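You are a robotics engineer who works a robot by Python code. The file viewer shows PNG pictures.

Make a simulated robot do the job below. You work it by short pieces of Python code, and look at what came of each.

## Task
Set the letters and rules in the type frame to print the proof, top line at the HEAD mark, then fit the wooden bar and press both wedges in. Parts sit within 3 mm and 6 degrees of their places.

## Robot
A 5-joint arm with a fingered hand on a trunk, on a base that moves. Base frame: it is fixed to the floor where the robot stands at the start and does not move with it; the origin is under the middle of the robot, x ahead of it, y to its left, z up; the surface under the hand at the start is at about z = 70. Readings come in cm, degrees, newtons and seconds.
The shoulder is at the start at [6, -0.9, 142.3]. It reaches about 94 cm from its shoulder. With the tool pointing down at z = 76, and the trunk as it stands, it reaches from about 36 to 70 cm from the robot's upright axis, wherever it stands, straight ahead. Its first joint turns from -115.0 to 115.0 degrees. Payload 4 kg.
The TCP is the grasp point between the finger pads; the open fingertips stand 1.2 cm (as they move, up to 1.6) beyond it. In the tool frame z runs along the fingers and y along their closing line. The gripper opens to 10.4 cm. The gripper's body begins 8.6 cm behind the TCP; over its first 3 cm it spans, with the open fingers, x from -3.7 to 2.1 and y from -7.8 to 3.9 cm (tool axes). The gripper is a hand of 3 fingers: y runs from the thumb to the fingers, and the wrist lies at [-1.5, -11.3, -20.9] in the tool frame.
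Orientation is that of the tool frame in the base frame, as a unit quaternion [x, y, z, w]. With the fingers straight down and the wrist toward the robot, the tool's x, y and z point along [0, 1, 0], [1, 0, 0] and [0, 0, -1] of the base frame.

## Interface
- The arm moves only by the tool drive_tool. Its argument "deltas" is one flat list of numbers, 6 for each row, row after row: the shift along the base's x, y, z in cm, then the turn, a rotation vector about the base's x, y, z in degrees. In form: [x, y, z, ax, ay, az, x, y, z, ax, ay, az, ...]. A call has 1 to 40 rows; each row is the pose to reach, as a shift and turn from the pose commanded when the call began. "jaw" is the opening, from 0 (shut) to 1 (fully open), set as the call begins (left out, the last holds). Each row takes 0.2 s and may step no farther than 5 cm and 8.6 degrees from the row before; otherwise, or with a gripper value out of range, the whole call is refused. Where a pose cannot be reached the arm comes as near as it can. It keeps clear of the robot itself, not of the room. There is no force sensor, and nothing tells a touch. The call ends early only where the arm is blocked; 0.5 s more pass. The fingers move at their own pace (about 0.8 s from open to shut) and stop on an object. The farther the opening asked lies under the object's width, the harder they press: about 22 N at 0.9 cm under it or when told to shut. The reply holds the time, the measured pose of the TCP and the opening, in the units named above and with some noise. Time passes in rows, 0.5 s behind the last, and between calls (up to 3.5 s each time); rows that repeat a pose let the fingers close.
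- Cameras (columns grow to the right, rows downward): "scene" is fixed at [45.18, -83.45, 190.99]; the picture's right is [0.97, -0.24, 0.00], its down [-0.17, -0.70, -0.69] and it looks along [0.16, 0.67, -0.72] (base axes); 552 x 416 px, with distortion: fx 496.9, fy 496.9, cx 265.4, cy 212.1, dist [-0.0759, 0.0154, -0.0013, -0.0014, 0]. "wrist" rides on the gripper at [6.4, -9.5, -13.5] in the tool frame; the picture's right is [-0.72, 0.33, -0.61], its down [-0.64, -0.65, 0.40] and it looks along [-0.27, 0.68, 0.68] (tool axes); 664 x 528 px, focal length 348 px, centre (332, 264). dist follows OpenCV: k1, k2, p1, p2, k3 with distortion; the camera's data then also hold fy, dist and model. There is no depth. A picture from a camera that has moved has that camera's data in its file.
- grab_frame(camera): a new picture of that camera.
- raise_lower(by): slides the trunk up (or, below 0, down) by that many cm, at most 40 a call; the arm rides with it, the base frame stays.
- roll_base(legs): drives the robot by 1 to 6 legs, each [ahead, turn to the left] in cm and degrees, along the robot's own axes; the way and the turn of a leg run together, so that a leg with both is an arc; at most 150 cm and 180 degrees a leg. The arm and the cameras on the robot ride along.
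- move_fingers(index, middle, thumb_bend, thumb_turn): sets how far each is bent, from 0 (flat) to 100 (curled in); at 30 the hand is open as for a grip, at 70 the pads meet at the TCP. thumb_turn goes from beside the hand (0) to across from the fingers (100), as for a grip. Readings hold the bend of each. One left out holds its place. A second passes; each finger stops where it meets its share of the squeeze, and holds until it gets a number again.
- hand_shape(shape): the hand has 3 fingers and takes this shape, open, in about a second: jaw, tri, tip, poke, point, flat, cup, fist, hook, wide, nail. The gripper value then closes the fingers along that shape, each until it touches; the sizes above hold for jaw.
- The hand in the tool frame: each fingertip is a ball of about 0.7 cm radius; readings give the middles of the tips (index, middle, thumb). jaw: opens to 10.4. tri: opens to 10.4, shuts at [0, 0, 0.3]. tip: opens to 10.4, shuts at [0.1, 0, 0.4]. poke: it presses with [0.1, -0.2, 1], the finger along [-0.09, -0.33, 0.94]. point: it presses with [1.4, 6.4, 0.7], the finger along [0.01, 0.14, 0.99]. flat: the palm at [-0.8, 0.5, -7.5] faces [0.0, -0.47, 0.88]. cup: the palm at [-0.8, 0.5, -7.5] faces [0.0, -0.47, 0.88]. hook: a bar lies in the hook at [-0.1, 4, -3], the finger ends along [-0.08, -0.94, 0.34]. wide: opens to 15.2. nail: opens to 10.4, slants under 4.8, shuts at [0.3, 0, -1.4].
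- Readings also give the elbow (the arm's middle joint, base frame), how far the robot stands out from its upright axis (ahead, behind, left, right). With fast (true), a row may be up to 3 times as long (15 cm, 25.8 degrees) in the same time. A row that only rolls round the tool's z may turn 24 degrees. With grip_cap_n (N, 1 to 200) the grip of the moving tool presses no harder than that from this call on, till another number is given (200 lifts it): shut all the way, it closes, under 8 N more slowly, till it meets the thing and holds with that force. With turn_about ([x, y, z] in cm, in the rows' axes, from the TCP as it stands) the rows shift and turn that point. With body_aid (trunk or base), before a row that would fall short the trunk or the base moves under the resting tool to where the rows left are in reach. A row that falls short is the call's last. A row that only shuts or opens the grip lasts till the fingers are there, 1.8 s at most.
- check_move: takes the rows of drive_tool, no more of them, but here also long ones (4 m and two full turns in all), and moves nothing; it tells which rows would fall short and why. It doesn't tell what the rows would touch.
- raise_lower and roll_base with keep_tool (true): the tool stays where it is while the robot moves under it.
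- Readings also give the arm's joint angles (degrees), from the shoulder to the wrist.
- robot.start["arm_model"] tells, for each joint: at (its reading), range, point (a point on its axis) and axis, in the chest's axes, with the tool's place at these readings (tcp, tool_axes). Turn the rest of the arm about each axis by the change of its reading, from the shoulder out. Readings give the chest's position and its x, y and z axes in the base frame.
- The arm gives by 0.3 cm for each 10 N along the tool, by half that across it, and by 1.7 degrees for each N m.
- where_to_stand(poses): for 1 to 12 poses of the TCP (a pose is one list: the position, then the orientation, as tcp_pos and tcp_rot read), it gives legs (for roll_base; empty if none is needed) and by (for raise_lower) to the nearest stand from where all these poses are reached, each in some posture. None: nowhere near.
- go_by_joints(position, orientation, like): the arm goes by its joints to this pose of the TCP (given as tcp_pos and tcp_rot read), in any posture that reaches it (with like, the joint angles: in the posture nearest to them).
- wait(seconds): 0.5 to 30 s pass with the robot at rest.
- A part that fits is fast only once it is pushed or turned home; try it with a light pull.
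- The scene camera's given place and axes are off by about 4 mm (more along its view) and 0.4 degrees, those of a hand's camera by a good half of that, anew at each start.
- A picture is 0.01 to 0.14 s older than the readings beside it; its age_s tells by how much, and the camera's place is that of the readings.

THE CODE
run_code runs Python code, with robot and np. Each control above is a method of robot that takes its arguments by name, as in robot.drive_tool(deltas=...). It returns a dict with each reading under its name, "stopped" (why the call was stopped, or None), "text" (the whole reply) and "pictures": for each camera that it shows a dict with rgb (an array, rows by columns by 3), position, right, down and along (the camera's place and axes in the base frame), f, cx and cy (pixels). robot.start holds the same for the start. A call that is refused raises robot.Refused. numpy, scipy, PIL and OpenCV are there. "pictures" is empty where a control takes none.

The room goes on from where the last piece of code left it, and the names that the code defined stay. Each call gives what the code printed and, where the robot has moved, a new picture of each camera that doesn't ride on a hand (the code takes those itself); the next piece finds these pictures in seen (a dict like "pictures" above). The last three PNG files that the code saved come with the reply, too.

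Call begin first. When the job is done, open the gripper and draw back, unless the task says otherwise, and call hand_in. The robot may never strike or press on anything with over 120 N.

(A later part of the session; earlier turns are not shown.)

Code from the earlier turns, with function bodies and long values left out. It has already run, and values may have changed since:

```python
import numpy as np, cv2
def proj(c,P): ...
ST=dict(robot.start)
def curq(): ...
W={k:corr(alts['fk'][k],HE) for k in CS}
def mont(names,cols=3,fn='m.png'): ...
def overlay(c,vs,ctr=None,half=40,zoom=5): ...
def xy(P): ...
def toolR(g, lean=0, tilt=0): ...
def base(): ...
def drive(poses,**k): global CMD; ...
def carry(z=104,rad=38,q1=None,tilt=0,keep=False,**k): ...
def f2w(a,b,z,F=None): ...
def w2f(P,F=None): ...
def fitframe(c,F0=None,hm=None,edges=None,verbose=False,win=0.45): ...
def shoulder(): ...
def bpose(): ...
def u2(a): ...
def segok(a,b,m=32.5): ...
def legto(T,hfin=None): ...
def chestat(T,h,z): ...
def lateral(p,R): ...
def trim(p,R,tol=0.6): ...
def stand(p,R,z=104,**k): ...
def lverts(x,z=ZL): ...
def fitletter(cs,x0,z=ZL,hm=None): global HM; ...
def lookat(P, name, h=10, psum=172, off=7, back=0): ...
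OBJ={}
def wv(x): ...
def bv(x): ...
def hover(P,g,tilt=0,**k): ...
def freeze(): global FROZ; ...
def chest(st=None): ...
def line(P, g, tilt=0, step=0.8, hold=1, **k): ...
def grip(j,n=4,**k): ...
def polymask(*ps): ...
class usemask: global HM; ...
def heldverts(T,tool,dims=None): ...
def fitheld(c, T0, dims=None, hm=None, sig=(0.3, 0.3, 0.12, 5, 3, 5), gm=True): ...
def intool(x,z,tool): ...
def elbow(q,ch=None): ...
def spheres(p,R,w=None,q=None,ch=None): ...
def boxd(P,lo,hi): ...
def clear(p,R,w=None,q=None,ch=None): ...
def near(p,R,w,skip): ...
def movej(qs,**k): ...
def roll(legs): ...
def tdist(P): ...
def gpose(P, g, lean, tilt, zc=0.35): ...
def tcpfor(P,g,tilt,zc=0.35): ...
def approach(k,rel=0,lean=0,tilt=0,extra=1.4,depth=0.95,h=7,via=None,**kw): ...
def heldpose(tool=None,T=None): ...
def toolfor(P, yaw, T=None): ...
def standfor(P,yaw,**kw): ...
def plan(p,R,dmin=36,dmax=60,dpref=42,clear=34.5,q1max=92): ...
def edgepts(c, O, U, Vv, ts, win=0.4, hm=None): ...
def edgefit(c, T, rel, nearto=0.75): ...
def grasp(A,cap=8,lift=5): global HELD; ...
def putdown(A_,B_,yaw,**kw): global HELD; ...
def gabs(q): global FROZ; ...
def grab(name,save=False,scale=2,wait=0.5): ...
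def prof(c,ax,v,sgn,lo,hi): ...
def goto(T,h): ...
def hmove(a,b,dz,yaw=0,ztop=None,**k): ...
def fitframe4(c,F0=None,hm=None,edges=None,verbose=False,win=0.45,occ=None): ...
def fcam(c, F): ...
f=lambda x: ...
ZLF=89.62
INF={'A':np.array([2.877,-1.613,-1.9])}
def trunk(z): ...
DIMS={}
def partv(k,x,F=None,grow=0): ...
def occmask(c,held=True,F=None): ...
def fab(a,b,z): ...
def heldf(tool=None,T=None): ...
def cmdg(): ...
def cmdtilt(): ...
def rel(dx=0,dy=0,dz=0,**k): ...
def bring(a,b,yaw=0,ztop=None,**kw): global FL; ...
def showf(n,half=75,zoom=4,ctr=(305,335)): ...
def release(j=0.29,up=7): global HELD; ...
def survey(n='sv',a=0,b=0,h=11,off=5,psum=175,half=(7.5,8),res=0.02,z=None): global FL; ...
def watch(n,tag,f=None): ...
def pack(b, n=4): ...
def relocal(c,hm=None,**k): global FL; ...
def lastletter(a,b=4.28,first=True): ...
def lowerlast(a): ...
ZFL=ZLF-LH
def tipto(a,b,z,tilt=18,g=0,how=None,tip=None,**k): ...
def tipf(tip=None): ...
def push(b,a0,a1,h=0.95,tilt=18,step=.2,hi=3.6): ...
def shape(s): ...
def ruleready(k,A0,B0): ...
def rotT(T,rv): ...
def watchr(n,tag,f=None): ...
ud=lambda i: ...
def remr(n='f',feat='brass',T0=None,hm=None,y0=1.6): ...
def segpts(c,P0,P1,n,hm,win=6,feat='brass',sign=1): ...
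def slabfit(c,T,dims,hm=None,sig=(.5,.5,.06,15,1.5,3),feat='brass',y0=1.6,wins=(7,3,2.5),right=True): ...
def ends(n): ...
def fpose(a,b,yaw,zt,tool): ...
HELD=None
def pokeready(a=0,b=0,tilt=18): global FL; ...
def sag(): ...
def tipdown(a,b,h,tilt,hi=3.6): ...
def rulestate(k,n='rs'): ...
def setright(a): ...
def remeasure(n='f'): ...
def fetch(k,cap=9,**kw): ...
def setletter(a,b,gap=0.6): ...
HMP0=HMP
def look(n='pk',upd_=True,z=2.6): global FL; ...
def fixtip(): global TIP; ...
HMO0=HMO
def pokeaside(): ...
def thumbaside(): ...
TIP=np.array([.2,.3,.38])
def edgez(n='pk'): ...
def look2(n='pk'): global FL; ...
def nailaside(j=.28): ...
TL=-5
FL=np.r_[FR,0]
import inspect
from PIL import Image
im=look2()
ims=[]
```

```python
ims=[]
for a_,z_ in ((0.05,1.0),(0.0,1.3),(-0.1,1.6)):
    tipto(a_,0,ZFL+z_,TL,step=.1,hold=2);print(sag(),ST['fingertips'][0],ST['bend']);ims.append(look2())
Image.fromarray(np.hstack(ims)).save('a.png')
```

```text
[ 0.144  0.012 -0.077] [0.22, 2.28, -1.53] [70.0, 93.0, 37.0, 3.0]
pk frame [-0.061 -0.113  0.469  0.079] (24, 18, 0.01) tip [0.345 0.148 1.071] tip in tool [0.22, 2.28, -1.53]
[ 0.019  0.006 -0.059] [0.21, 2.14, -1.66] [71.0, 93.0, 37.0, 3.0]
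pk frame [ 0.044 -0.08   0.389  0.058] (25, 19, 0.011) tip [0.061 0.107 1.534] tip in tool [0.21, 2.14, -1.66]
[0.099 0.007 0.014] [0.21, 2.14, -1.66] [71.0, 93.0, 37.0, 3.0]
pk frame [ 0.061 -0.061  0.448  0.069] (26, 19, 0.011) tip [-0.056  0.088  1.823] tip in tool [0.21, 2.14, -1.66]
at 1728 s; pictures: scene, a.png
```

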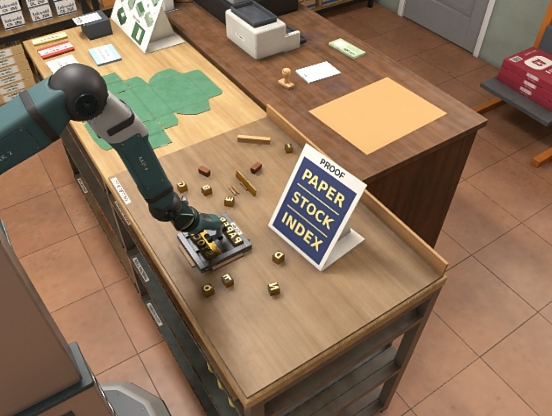

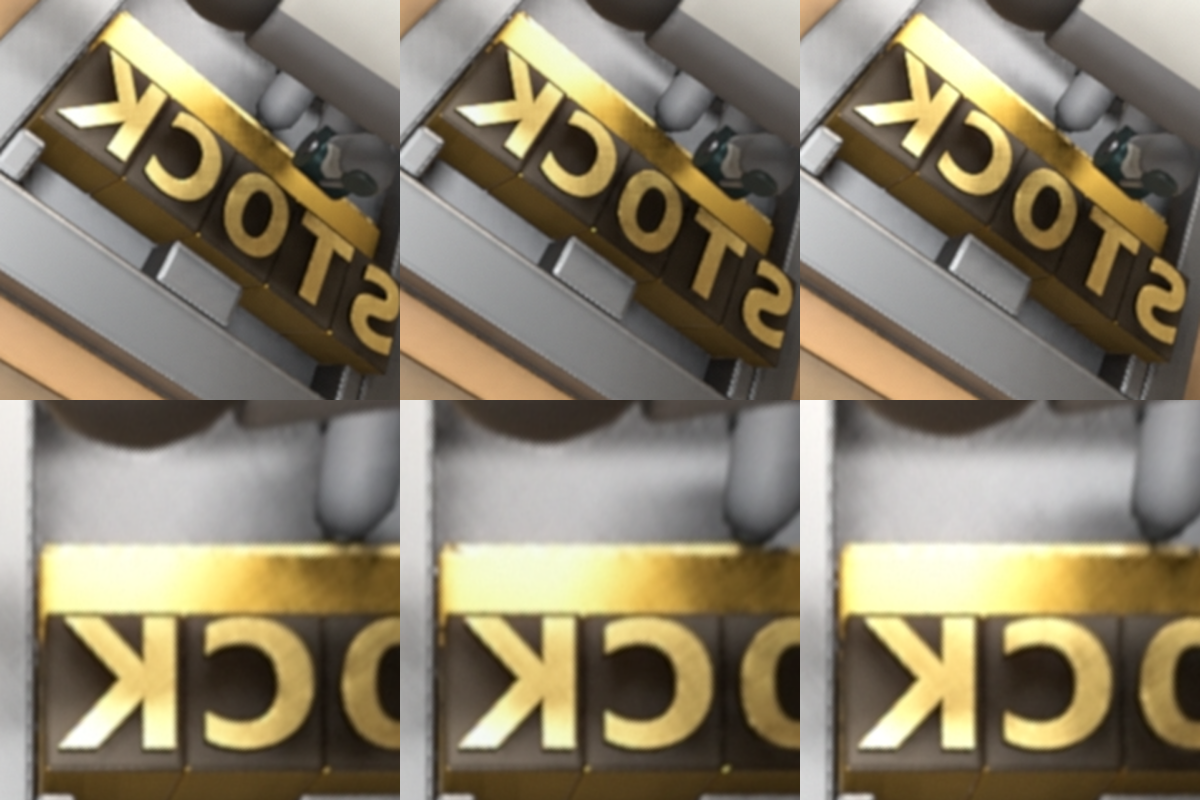

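```python
tipto(0.2,0,ZFL+4.5,TL,step=.6)
tipto(0.2,0,ZFL+9,TL,step=1.5)
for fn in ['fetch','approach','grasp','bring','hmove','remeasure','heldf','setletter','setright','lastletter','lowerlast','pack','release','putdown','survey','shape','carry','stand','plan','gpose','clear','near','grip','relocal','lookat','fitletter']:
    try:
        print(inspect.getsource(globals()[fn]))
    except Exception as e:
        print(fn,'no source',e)
```

```text
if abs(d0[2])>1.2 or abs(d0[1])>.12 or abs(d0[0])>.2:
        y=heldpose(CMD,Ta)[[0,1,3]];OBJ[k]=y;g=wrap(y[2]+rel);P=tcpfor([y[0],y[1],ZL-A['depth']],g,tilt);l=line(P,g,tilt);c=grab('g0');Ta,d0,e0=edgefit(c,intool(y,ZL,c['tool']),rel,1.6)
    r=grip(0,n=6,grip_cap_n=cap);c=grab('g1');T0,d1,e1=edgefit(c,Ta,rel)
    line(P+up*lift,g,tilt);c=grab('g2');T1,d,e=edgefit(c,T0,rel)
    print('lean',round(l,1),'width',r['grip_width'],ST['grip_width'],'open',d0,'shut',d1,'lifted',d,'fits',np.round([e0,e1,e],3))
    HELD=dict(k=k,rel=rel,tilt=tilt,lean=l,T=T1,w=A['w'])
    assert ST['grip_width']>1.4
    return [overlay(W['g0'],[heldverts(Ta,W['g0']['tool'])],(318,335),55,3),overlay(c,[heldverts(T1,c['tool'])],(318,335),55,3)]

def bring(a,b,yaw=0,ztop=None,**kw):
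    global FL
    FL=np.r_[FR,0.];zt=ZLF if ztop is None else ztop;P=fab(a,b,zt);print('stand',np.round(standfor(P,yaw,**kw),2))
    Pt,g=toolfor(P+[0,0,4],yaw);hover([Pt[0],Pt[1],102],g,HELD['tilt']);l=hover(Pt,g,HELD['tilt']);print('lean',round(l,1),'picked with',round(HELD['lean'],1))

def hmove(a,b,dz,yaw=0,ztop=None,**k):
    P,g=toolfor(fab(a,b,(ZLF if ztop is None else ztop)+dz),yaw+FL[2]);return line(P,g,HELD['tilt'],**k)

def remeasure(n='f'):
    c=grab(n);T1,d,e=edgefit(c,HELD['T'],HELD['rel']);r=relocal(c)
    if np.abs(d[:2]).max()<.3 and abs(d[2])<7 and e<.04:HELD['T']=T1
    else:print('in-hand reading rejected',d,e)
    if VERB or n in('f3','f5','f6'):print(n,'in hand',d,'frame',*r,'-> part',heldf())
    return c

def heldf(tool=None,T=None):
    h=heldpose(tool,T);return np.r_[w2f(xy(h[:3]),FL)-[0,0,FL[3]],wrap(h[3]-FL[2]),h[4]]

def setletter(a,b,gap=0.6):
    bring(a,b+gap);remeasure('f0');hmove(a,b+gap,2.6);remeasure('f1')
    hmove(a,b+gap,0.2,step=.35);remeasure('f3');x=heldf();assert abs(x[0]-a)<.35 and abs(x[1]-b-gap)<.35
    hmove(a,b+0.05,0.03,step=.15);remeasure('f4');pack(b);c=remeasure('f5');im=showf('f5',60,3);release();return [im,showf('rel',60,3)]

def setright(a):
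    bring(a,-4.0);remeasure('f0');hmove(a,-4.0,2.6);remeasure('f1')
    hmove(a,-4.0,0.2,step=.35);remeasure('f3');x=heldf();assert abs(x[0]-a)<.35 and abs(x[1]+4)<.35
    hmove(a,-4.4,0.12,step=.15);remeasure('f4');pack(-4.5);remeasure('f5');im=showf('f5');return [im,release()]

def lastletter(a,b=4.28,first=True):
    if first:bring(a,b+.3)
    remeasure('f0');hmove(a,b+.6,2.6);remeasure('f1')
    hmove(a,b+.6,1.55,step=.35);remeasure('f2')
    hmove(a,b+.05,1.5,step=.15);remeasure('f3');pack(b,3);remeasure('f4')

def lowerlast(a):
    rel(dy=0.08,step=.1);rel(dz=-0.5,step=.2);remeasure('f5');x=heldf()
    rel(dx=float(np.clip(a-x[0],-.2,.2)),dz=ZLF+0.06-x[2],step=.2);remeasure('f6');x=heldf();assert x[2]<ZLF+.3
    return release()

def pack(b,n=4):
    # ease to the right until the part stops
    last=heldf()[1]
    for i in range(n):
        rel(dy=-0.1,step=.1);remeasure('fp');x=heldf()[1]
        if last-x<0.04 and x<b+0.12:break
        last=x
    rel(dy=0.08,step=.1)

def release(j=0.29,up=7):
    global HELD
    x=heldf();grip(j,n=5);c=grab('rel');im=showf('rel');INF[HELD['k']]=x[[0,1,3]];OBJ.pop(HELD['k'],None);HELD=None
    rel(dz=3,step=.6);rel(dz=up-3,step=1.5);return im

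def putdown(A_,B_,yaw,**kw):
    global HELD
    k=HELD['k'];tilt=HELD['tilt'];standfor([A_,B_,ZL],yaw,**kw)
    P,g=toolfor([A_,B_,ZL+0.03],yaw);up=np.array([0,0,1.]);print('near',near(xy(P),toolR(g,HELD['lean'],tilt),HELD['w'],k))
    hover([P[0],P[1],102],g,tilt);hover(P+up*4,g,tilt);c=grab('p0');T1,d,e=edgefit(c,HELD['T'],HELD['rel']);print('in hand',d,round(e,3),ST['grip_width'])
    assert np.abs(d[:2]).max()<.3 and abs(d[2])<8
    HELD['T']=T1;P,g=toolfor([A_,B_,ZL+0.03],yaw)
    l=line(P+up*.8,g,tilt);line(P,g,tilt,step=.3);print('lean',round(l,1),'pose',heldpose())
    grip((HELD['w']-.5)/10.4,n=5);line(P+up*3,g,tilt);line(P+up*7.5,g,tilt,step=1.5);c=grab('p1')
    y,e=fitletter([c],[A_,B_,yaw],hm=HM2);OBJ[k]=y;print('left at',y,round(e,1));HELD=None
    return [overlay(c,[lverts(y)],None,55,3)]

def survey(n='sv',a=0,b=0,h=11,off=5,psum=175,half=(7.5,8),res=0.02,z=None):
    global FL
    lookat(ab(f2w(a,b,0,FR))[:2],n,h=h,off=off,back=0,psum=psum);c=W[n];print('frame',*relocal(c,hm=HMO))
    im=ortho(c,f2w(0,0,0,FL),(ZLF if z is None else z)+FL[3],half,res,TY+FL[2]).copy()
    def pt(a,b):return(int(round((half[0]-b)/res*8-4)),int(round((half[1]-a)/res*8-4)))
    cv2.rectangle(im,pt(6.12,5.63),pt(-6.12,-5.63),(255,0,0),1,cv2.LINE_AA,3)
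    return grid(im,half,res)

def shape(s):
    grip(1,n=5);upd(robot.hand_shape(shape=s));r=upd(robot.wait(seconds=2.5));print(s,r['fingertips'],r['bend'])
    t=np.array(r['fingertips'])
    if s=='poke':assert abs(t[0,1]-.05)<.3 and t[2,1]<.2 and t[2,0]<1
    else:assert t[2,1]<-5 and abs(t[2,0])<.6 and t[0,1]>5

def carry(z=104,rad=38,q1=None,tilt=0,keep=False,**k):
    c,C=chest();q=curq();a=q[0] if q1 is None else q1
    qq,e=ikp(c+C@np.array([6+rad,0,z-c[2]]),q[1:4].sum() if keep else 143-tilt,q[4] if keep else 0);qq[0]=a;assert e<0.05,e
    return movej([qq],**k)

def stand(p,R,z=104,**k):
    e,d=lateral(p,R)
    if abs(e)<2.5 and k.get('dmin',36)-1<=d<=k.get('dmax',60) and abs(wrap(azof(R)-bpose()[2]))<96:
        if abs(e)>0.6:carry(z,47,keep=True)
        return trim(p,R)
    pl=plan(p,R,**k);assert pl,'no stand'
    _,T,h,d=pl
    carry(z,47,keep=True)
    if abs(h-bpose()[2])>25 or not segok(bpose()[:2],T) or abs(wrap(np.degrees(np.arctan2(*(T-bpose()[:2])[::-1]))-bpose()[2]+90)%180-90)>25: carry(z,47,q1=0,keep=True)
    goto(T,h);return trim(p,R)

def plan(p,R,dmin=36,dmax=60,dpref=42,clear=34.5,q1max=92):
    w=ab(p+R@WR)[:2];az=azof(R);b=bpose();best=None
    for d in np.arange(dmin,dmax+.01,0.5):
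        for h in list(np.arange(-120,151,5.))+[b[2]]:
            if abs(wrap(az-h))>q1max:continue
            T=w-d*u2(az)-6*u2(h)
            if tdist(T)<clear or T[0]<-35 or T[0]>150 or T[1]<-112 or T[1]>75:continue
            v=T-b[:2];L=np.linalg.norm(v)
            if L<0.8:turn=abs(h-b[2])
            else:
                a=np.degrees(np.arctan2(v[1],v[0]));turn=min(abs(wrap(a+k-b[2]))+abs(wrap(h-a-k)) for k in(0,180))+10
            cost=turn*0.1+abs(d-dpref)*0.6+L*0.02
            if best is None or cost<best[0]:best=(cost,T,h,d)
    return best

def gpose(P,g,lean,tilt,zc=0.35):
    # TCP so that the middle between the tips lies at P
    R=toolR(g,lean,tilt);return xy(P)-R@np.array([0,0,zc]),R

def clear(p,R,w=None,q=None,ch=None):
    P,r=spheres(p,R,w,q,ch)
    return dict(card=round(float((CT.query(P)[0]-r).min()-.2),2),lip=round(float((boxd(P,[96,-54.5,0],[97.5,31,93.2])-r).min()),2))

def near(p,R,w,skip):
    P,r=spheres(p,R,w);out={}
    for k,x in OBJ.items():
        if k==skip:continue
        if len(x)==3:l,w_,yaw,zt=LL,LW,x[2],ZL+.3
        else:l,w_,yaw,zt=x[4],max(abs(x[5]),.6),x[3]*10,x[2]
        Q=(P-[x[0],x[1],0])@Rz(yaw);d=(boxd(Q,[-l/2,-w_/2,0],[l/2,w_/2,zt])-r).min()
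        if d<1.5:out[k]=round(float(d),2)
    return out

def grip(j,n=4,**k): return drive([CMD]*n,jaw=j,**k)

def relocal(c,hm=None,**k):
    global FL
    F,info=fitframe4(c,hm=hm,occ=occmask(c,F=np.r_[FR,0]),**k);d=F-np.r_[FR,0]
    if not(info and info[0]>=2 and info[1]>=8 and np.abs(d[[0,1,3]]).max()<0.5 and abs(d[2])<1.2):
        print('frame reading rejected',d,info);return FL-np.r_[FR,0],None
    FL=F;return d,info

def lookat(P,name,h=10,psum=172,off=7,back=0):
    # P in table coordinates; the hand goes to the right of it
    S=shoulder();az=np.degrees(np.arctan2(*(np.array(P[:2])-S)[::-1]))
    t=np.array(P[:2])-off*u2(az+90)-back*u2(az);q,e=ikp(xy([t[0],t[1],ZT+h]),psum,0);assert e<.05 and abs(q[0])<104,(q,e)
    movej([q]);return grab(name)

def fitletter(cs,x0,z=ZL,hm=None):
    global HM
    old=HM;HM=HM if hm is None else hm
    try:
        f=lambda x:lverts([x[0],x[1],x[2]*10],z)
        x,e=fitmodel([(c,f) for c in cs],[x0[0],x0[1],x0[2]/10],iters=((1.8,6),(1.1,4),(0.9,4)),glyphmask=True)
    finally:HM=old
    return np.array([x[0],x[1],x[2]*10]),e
at 1731 s; pictures: scene
```

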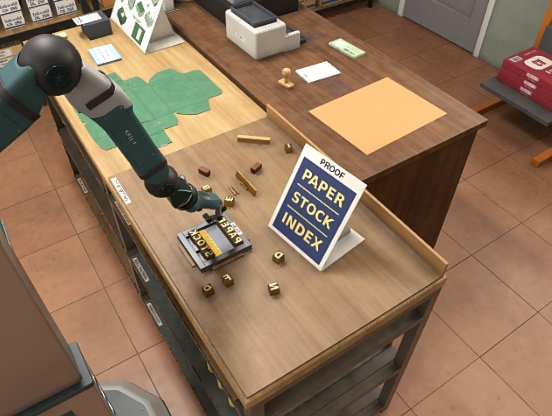

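```python
carry(104,47);shape('jaw');shape('tip')
HMO=HMO0;HMP=HMP0
print(OBJ);print(INF);print(DIMS)
im=survey(z=ZFL+.5);Image.fromarray(np.asarray(im)).save('a.png')
```

```text
jaw [[0.56, 5.86, 0.3], [-0.96, 5.86, 0.43], [0.01, -5.89, 0.11]] [31.0, 30.0, 30.0, 97.0]
tip [[0.09, 5.66, 0.24], [-0.82, -0.36, -4.67], [0.01, -5.89, 0.11]] [31.0, 93.0, 30.0, 97.0]
{'X': array([86.296, -9.651, 16.177]), 'I': array([92.239,  9.565, 70.445]), 'E1': array([ 63.358,  -1.137, -46.731]), 'W1': array([63.465, 14.611, 88.852, -6.841,  3.471,  1.724,  1.318]), 'W2': array([77.876,  7.295, 88.866,  2.049,  3.327,  1.767,  1.19 ]), 'BAR': array([85.342, 20.038, 88.325, -4.126, 10.726,  1.589]), 'R2': array([71.4 ,  3.07, 89.15,  9.  , 11.  ,  0.6 ]), 'D': array([ 63.774, -26.306,  13.402]), 'N': array([ 57.195, -34.037, -14.75 ]), 'B': array([ 60. ,   6.8, 180. ]), 'G': array([54.3, 12. ,  2. ]), 'F': array([ 49.1, -25.1,  90. ]), 'Q': array([ 43.2, -25.3, 180. ])}
{'A': array([ 4.85, -2.28,  0.  ]), 'P2': array([ 4.85, -4.47,  0.  ]), 'P1': array([ 4.85, -0.1 ,  0.  ]), 'E2': array([4.85, 2.07, 0.  ]), 'R': array([4.85, 4.27, 0.  ]), 'R1': array([0.4, 0. , 0. ]), 'S': array([-1.96, -4.5 ,  0.  ]), 'T': array([-1.96, -2.3 ,  0.  ]), 'O': array([-1.96, -0.1 ,  0.  ]), 'C': array([-1.96,  2.1 ,  0.  ]), 'K': array([-1.96,  4.3 ,  0.  ])}
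{'R1': (2.4, 11.0, 0.5, 87.98), 'R2': (0.5, 11.0, 2.14, 89.62)}
frame [ 0.021  0.001 -0.164  0.099] (42, 34, 0.022)
at 1749 s; pictures: scene, a.png
```

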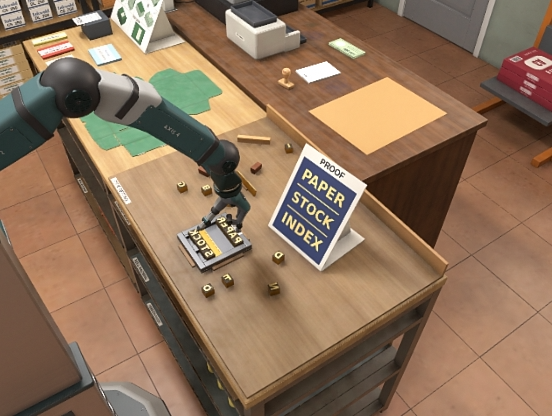

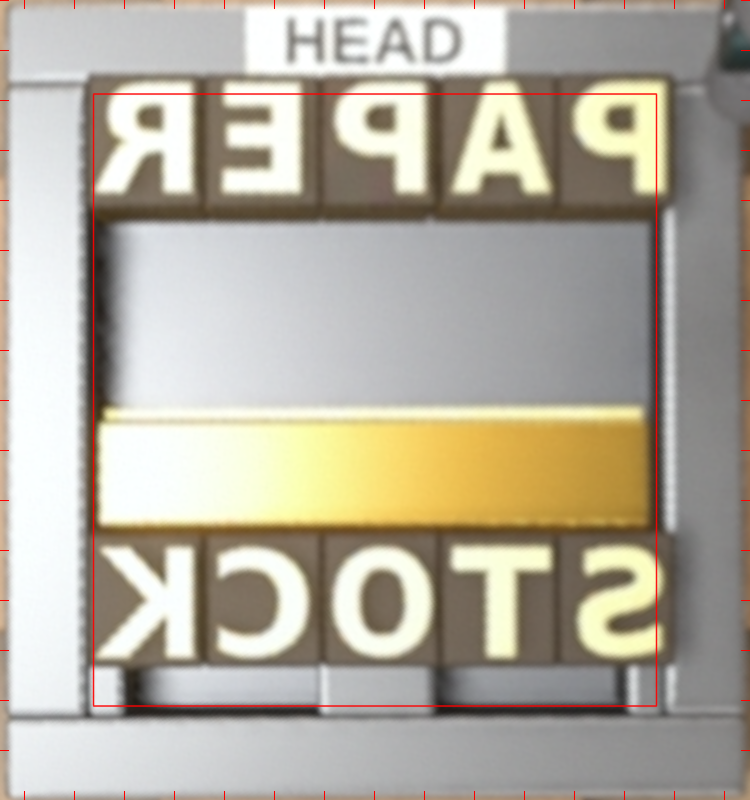

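```python
INF['R1']=np.array([-1.35,0,0.])
for k in 'STOCK':INF[k][0]=-3.8
carry(104,47);shape('jaw')
R_=toolR(90,0,0);print('frame from right end',plan(xy(fab(1.2,0,ZLF-1)),R_,dmax=66),bpose())
print('N',plan(xy([57.2,-34,88]),toolR(75,0,0)))
```

```text
jaw [[0.63, 5.78, 0.29], [-1.05, 5.85, 0.47], [0.01, -5.89, 0.11]] [30.0, 30.0, 30.0, 97.0]
frame from right end (np.float64(18.841509244851416), array([ 58.791, -89.405]), np.float64(130.0), np.float64(61.5)) [ -2.822 -19.507  90.011]
N (np.float64(6.379561716663502), array([ 48.296, -90.835]), np.float64(125.0), np.float64(42.0))
at 1755 s; pictures: scene
```

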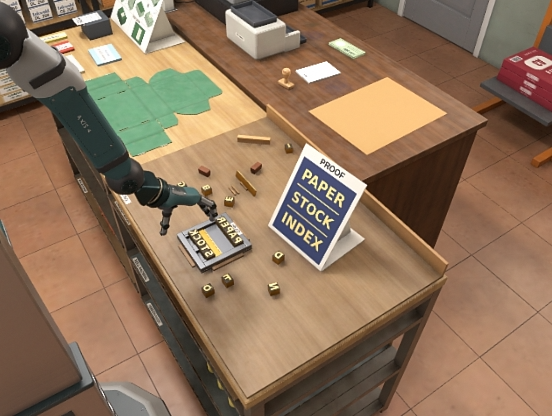

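```python
print(chest()[0],shoulder(),curq())
```

```text
[  3.463 -19.404 132.25 ] [ -2.823 -13.507] [ 95.2  34.8 129.4 -21.1   0. ]
at 1755 s; pictures: none, as the robot has not moved
```

```python
A_=approach('N',rel=90,depth=1.1,extra=1.6)
print(bpose(),curq())
Image.fromarray(np.asarray(overlay(W['ap'],[lverts(OBJ['N'])],None,90,4))).save('a.png')
```

```text
clear {'card': 11.61, 'lip': 35.05} {}
seen N [ 57.32  -33.953 -12.422] moved [0.125 0.084 2.328] fit 8.8
[ 48.873 -90.698 127.145] [ 51.8  51.7 113.1 -21.8   0.2]
at 1786 s; pictures: scene, a.png
```

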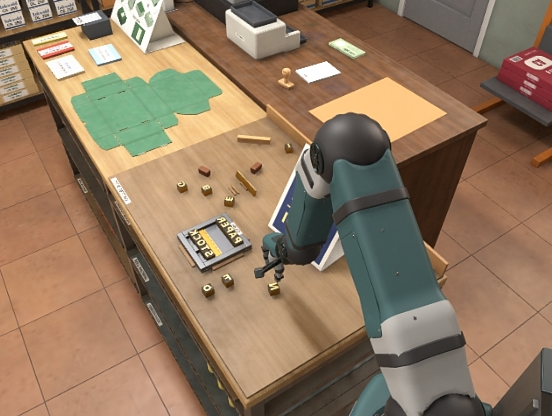

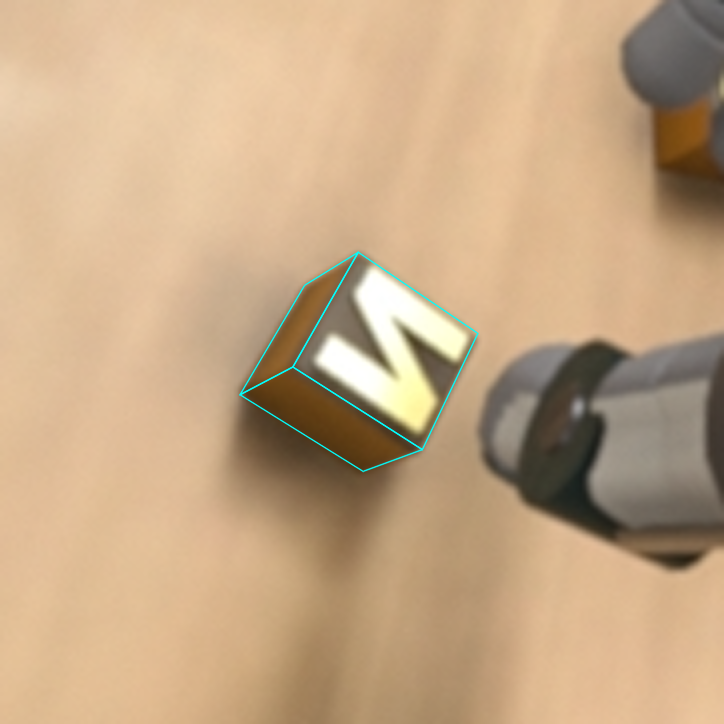

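```python
_tcpfor=tcpfor
def tcpfor(P,g,tilt,zc=0.35):
    P=np.array(P,float);P[:2]+=XOFF*u2(g+90);return _tcpfor(P,g,tilt,zc)
XOFF=0.12
try: ims=grasp(A_,cap=16)
finally: XOFF=0
print(HELD['T'][0],heldpose(),ST['fingertips'],ST['grip_width'])
Image.fromarray(np.asarray(mont(ims,2))).save('a.png')
```

```text
lean -0.5 width 1.57 1.56 open [0.036 0.059 0.013] shut [-0.095  0.025 -2.387] lifted [ 0.012 -0.015  0.232] fits [0.004 0.009 0.01 ]
[-0.061 -0.047 -0.75 ] [ 57.297 -34.046  93.89  -16.041   0.   ] [[0.73, 1.38, 0.4], [-1.1, 1.48, 0.36], [0.08, -1.83, 0.33]] 1.56
Traceback (most recent call last):
  File "code111", line 8, in <module>
    Image.fromarray(np.asarray(mont(ims,2))).save('a.png')
    ~~~~~~~~~~~~~~~^^^^^^^^^^^^^^^^^^^^^^^^^
TypeError: Cannot handle this data type: (1, 1), |O
at 1795 s; pictures: scene, m.png
```

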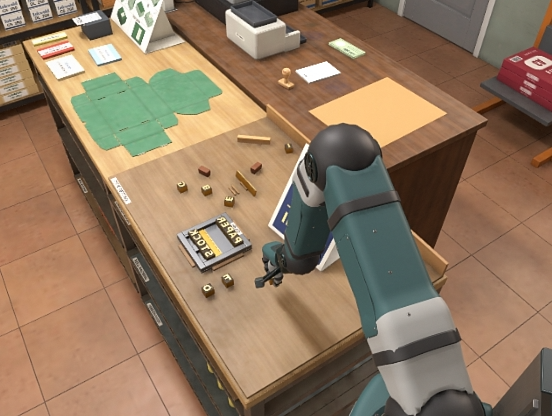

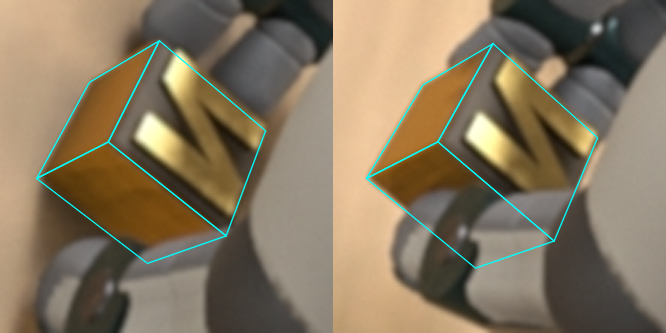

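```python
bring(1.35,0,dmax=66);print(bpose(),curq(),sag())
VERB=True
c=remeasure('f0');mont([showf('f0',110,4)],1)
```

```text
stand [ 0.3  65.65]
lean -0.6 picked with -0.5
[ 62.099 -91.504 153.515] [62.2 86.8 37.1 19.2 -1.2] [-0.018 -0.04   0.009]
f0 in hand [0.133 0.011 3.046] frame [ 0.16  -0.016 -0.048 -0.016] (29, 29, 0.01) -> part [ 1.178  0.149 93.636  3.124  0.114]
at 1823 s; pictures: scene, m.png
```

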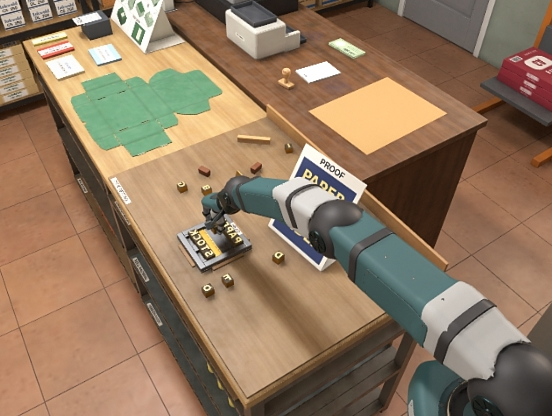

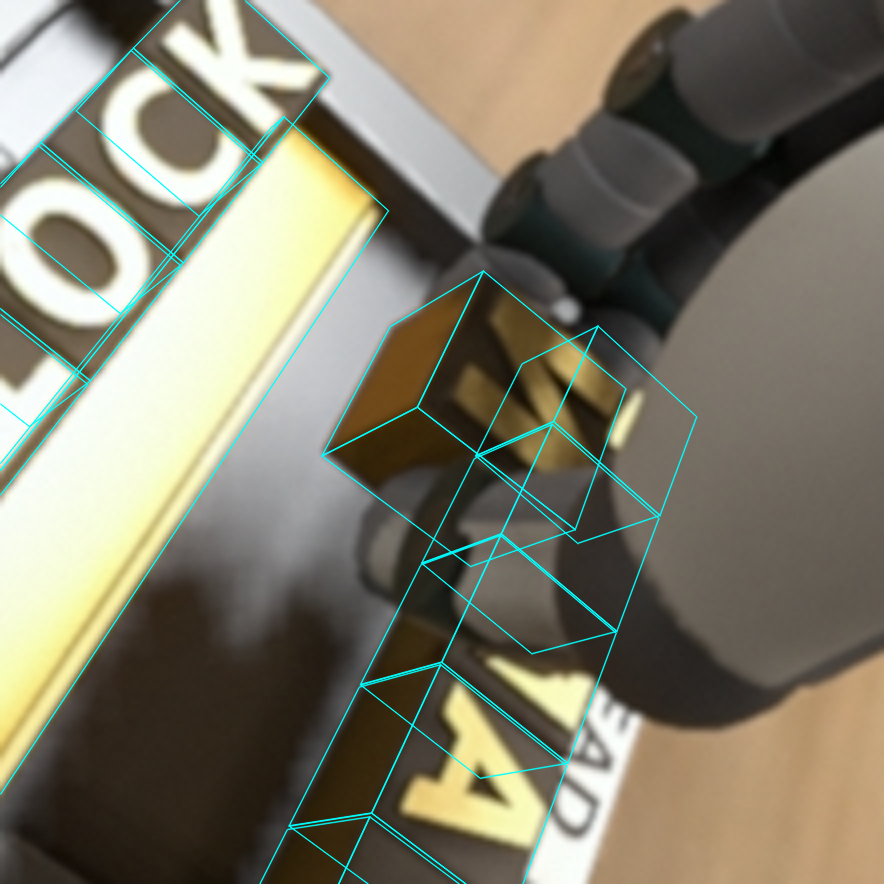

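```python
def hrel(a=None,b=None,dz=None,**k):
    x=heldf();rel(dx=0 if a is None else a-x[0],dy=0 if b is None else b-x[1],dz=0 if dz is None else ZLF+dz-x[2],**k)
hrel(1.4,0,2.4,step=.5);remeasure('f1');print(sag())
hrel(1.4,0,1.0,step=.3);remeasure('f2');print(sag());assert sag()[2]<.15
hrel(1.4,0,0.08,step=.2);remeasure('f3');print(sag(),ST['fingertips'])
def rawf(n,half=110,zoom=3,ctr=(290,335)):return overlay(W[n],[],ctr,half,zoom)
mont([showf('f3',110,3,(290,335)),rawf('f3')],2)
```

```text
f1 in hand [-0.046  0.037 -3.488] frame [ 0.194 -0.112  0.112  0.077] (29, 29, 0.01) -> part [ 1.331  0.044 91.928 -0.525  0.221]
[-0.1    0.118  0.023]
f2 in hand [ 0.034 -0.014  0.548] frame [ 0.096 -0.107  0.117 -0.044] (29, 16, 0.011) -> part [ 1.512  0.028 90.74   0.019  0.257]
[0.107 0.132 0.189]
Traceback (most recent call last):
  File "code113", line 4, in <module>
    hrel(1.4,0,1.0,step=.3);remeasure('f2');print(sag());assert sag()[2]<.15
                                                                ^^^^^^^^^^^^
AssertionError
at 1826 s; pictures: scene
```

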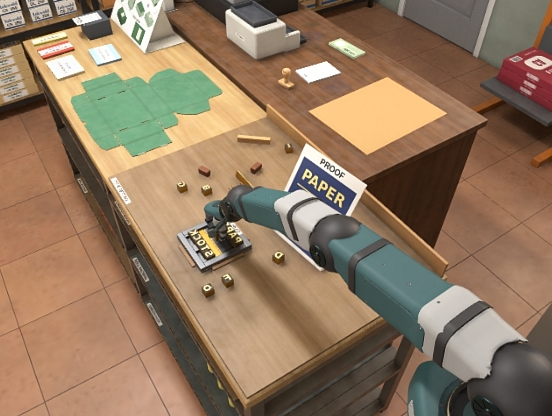

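```python
def rawf(n,half=110,zoom=3,ctr=(290,335)):return overlay(W[n],[],ctr,half,zoom)
remeasure('f2');print(sag(),ST['fingertips'])
mont([showf('f2',110,4,(290,335)),rawf('f2',zoom=4)],2)
```

```text
f2 in hand [ 0.005 -0.005 -0.311] frame [ 0.099 -0.109  0.114 -0.043] (29, 16, 0.009) -> part [ 1.514  0.035 90.739 -0.289  0.257]
[0.107 0.132 0.189] [[0.74, 1.29, 0.38], [-0.95, 1.36, 0.41], [0.08, -1.59, 0.33]]
at 1827 s; pictures: scene, m.png
```

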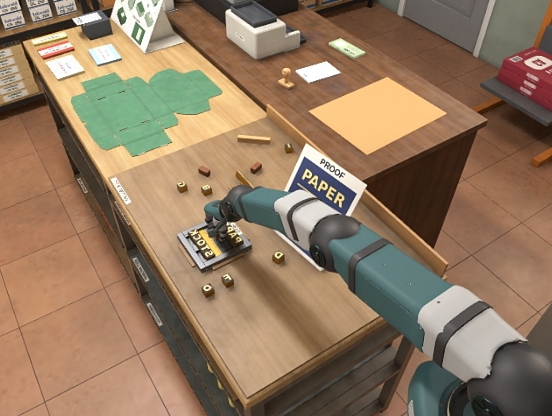

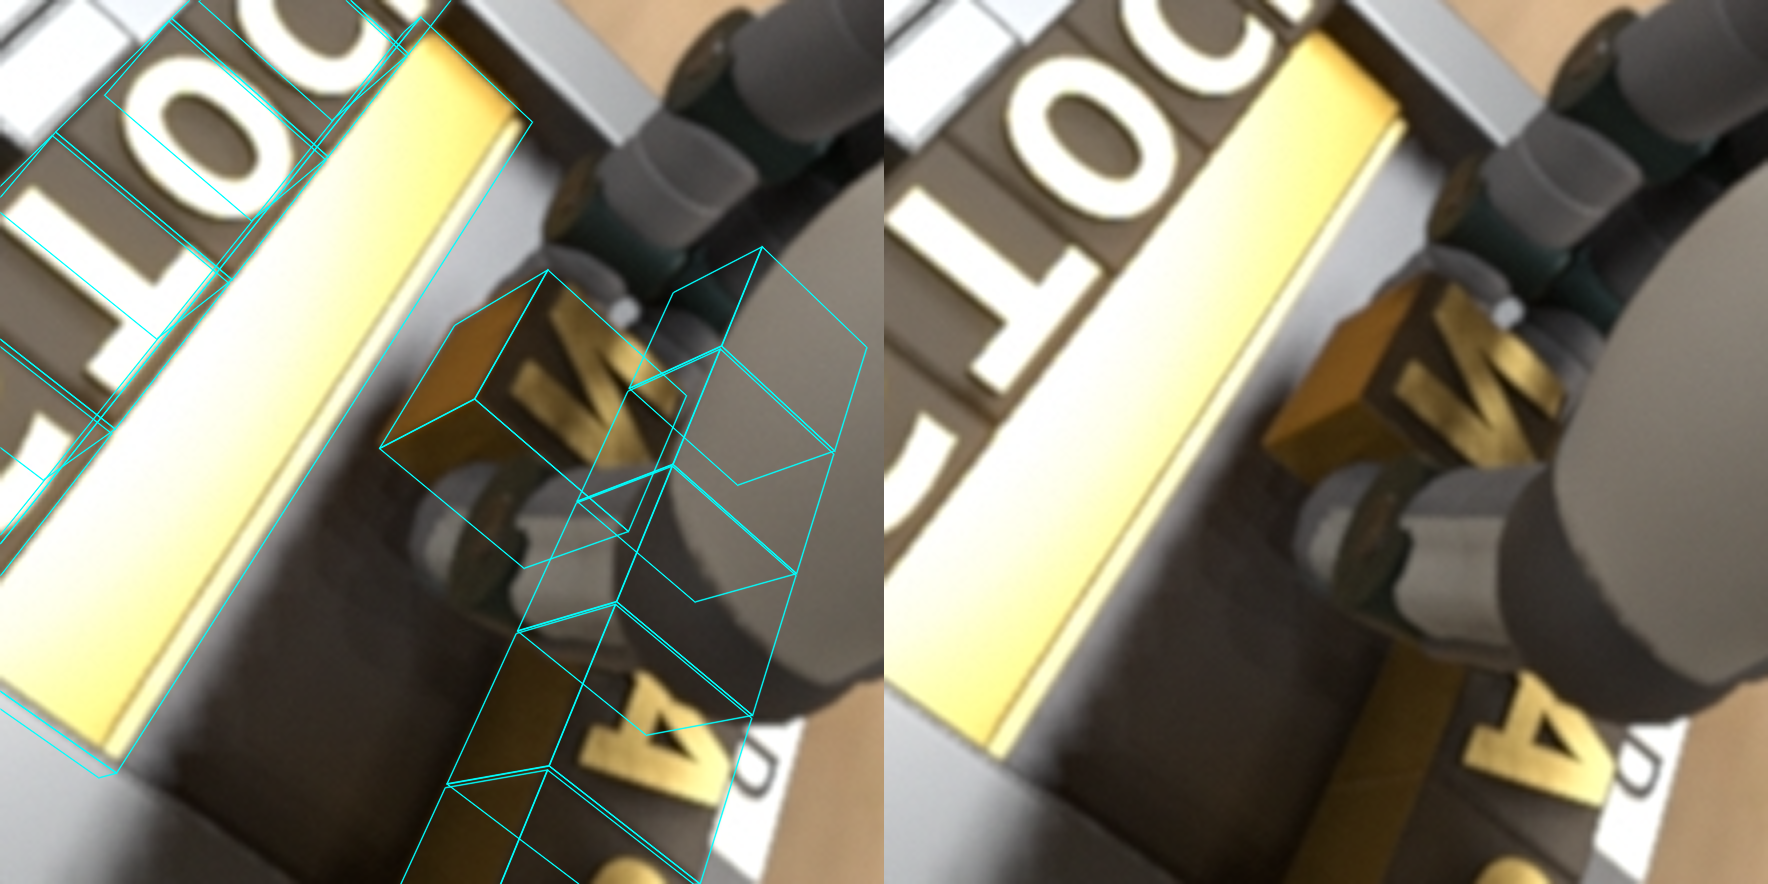

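```python
rel(dx=-0.08,dz=-0.55,step=.15);remeasure('f3');print(sag())
hrel(None,None,0.06,step=.12);remeasure('f3');print(sag(),ST['fingertips'])
ims=[rawf('f3')]
hrel(1.12,None,None,step=.08);remeasure('f4');print(sag(),ST['fingertips']);ims.append(rawf('f4'))
mont(ims,2)
```

```text
f3 in hand [-0.006  0.001  0.16 ] frame [ 0.088 -0.009  0.056 -0.026] (29, 18, 0.011) -> part [ 1.444 -0.069 90.173 -0.071  0.215]
[0.048 0.035 0.152]
f3 in hand [0.013 0.002 0.061] frame [ 0.195 -0.092  0.026  0.077] (29, 16, 0.016) -> part [ 1.336  0.027 89.577  0.02   0.215]
[-0.086  0.056 -0.049] [[0.74, 1.29, 0.38], [-0.95, 1.36, 0.41], [0.08, -1.59, 0.33]]
f4 in hand [-0.008 -0.012  0.3  ] frame [ 0.191 -0.041 -0.102  0.099] (30, 15, 0.01) -> part [ 1.137 -0.029 89.555  0.448  0.1  ]
[-0.017  0.045 -0.019] [[0.74, 1.29, 0.38], [-0.95, 1.36, 0.41], [0.08, -1.59, 0.33]]
at 1832 s; pictures: scene, m.png
```

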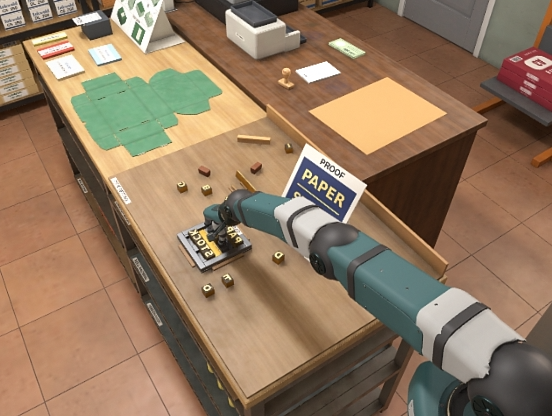

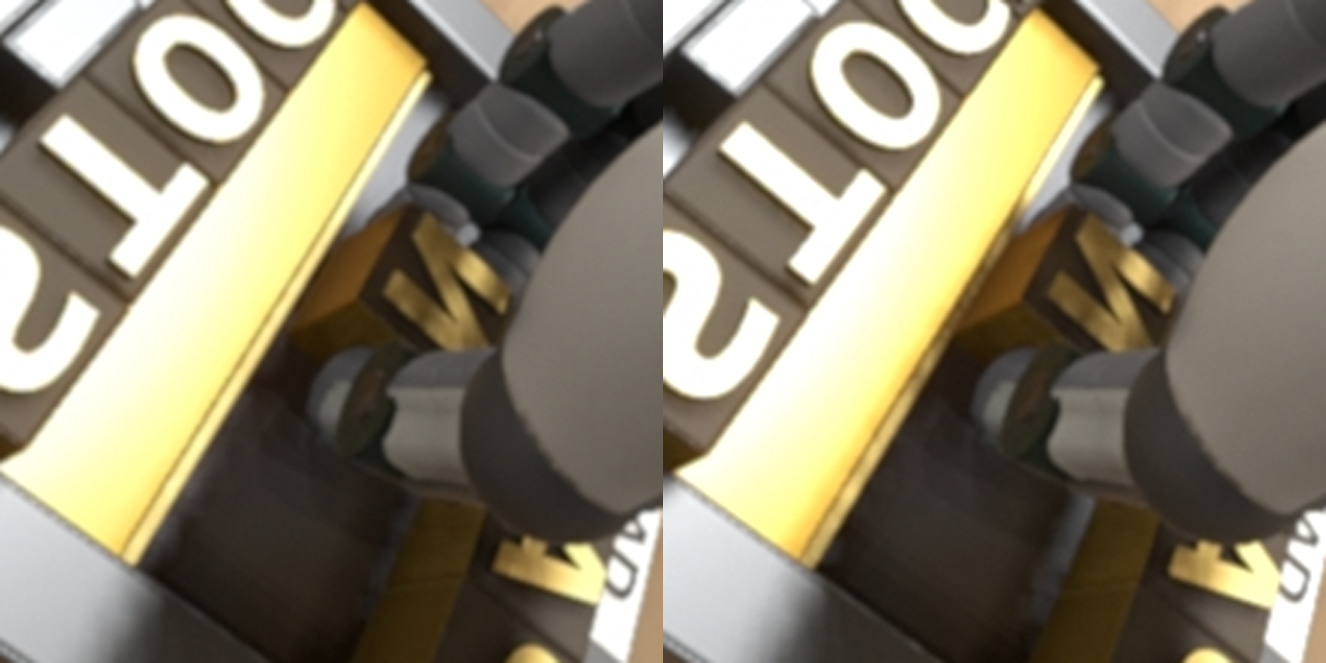

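```python
rel(dx=-0.22,dz=0.03,step=.08);remeasure('f5');print(sag(),ST['fingertips']);ims=[rawf('f5')]
rel(dx=-0.02,dz=0.35,step=.1);remeasure('f6');print(sag(),ST['fingertips']);ims.append(rawf('f6'))
rel(dx=-0.04,dz=0.35,step=.1);remeasure('f7');print(sag(),ST['fingertips']);ims.append(rawf('f7'))
mont(ims,3)
```

```text
f5 in hand [-0.013  0.014 -0.053] frame [ 0.046 -0.026 -0.085  0.071] (30, 15, 0.011) -> part [ 1.05  -0.057 89.613  0.378  0.017]
[0.07  0.019 0.015] [[0.65, 1.35, 0.35], [-1.11, 1.23, 0.41], [0.02, -1.61, 0.32]]
f6 in hand [-0.003 -0.042 -1.552] frame [ 0.104 -0.102 -0.156  0.069] (31, 16, 0.018) -> part [ 1.014  0.017 89.964 -1.103  0.028]
[0.086 0.146 0.066] [[0.69, 1.49, 0.36], [-1.08, 1.33, 0.4], [0.12, -1.63, 0.33]]
f7 in hand [-0.005 -0.045  0.161] frame [ 0.175 -0.122 -0.145  0.019] (31, 16, 0.011) -> part [ 0.948  0.03  90.365 -0.953  0.049]
[-0.014  0.138  0.08 ] [[0.55, 1.33, 0.28], [-1.2, 1.33, 0.41], [0.12, -1.63, 0.33]]
at 1837 s; pictures: scene, m.png
```

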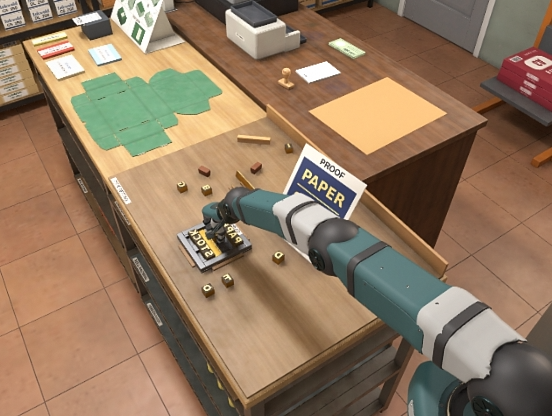

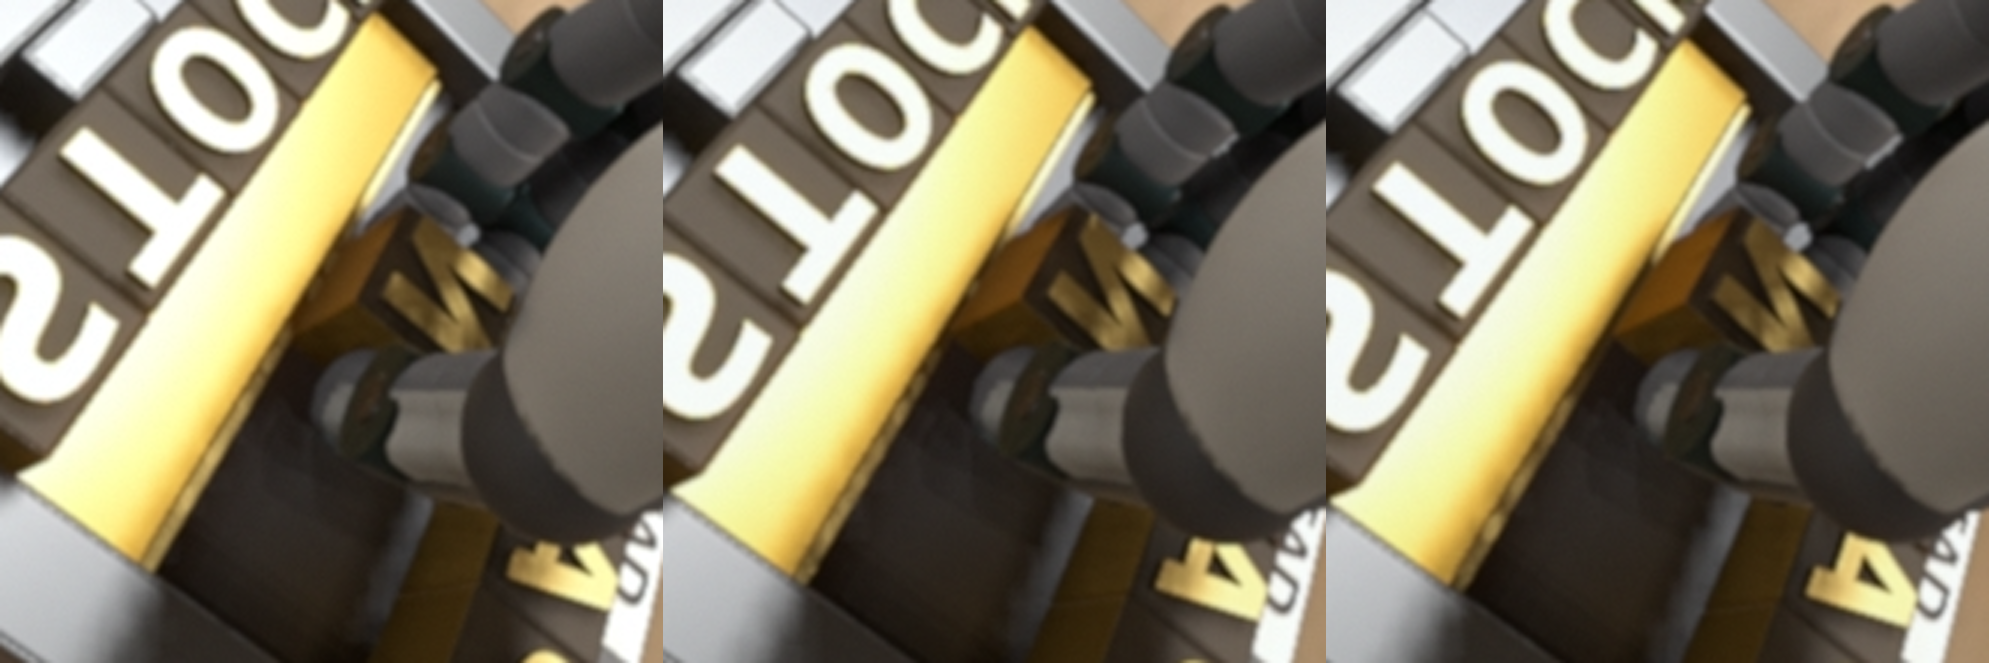

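```python
def ruleline(th,u=2.14,v=0.5,a0=-2.55):
    t=np.radians(th);x=0.5*np.sin(t)+u*np.cos(t)-v*np.sin(t);z=u*np.sin(t)+v*np.cos(t)
    return np.array([f2w(a0+x,b,ZFL+z+FL[3],FL) for b in(-5.5,5.5)])
def showrule(n,ths=(0,15,30),half=125,zoom=5,ctr=(270,330)):
    global FL
    c=W[n];F0=FL.copy();relocal(c);im=np.array(overlay(c,[],ctr,half,zoom)).copy()
    for th,col in zip(ths,[(255,0,0),(0,200,0),(0,0,255),(255,0,255)]):
        p=(proj(c,ruleline(th))-np.array(ctr)+half+.5)*zoom-.5
        for t0,t1 in((0,.1),(.25,.35),(.5,.6),(.75,.85),(.95,1)):
            cv2.line(im,tuple(np.round((p[0]+(p[1]-p[0])*t0)*8).astype(int)),tuple(np.round((p[0]+(p[1]-p[0])*t1)*8).astype(int)),col,1,cv2.LINE_AA,3)
    FL=F0;return im
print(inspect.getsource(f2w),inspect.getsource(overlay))
mont([showrule('f4',zoom=4,half=120),showrule('f7',zoom=4,half=120)],2)
```

```text
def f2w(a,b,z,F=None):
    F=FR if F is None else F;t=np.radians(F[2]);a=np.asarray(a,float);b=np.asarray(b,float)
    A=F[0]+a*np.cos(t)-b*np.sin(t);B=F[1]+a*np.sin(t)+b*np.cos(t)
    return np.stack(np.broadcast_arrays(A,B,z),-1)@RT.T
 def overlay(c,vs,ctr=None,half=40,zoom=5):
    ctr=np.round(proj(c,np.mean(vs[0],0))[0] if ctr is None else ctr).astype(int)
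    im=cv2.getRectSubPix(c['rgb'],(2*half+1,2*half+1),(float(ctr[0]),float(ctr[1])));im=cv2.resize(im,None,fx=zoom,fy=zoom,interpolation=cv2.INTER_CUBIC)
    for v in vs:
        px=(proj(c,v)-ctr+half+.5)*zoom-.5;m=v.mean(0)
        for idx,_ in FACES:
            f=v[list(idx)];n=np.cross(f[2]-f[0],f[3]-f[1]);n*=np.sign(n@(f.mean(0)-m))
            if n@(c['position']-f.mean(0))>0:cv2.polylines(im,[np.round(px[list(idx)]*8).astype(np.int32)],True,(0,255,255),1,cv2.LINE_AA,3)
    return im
at 1837 s; pictures: m.png
```

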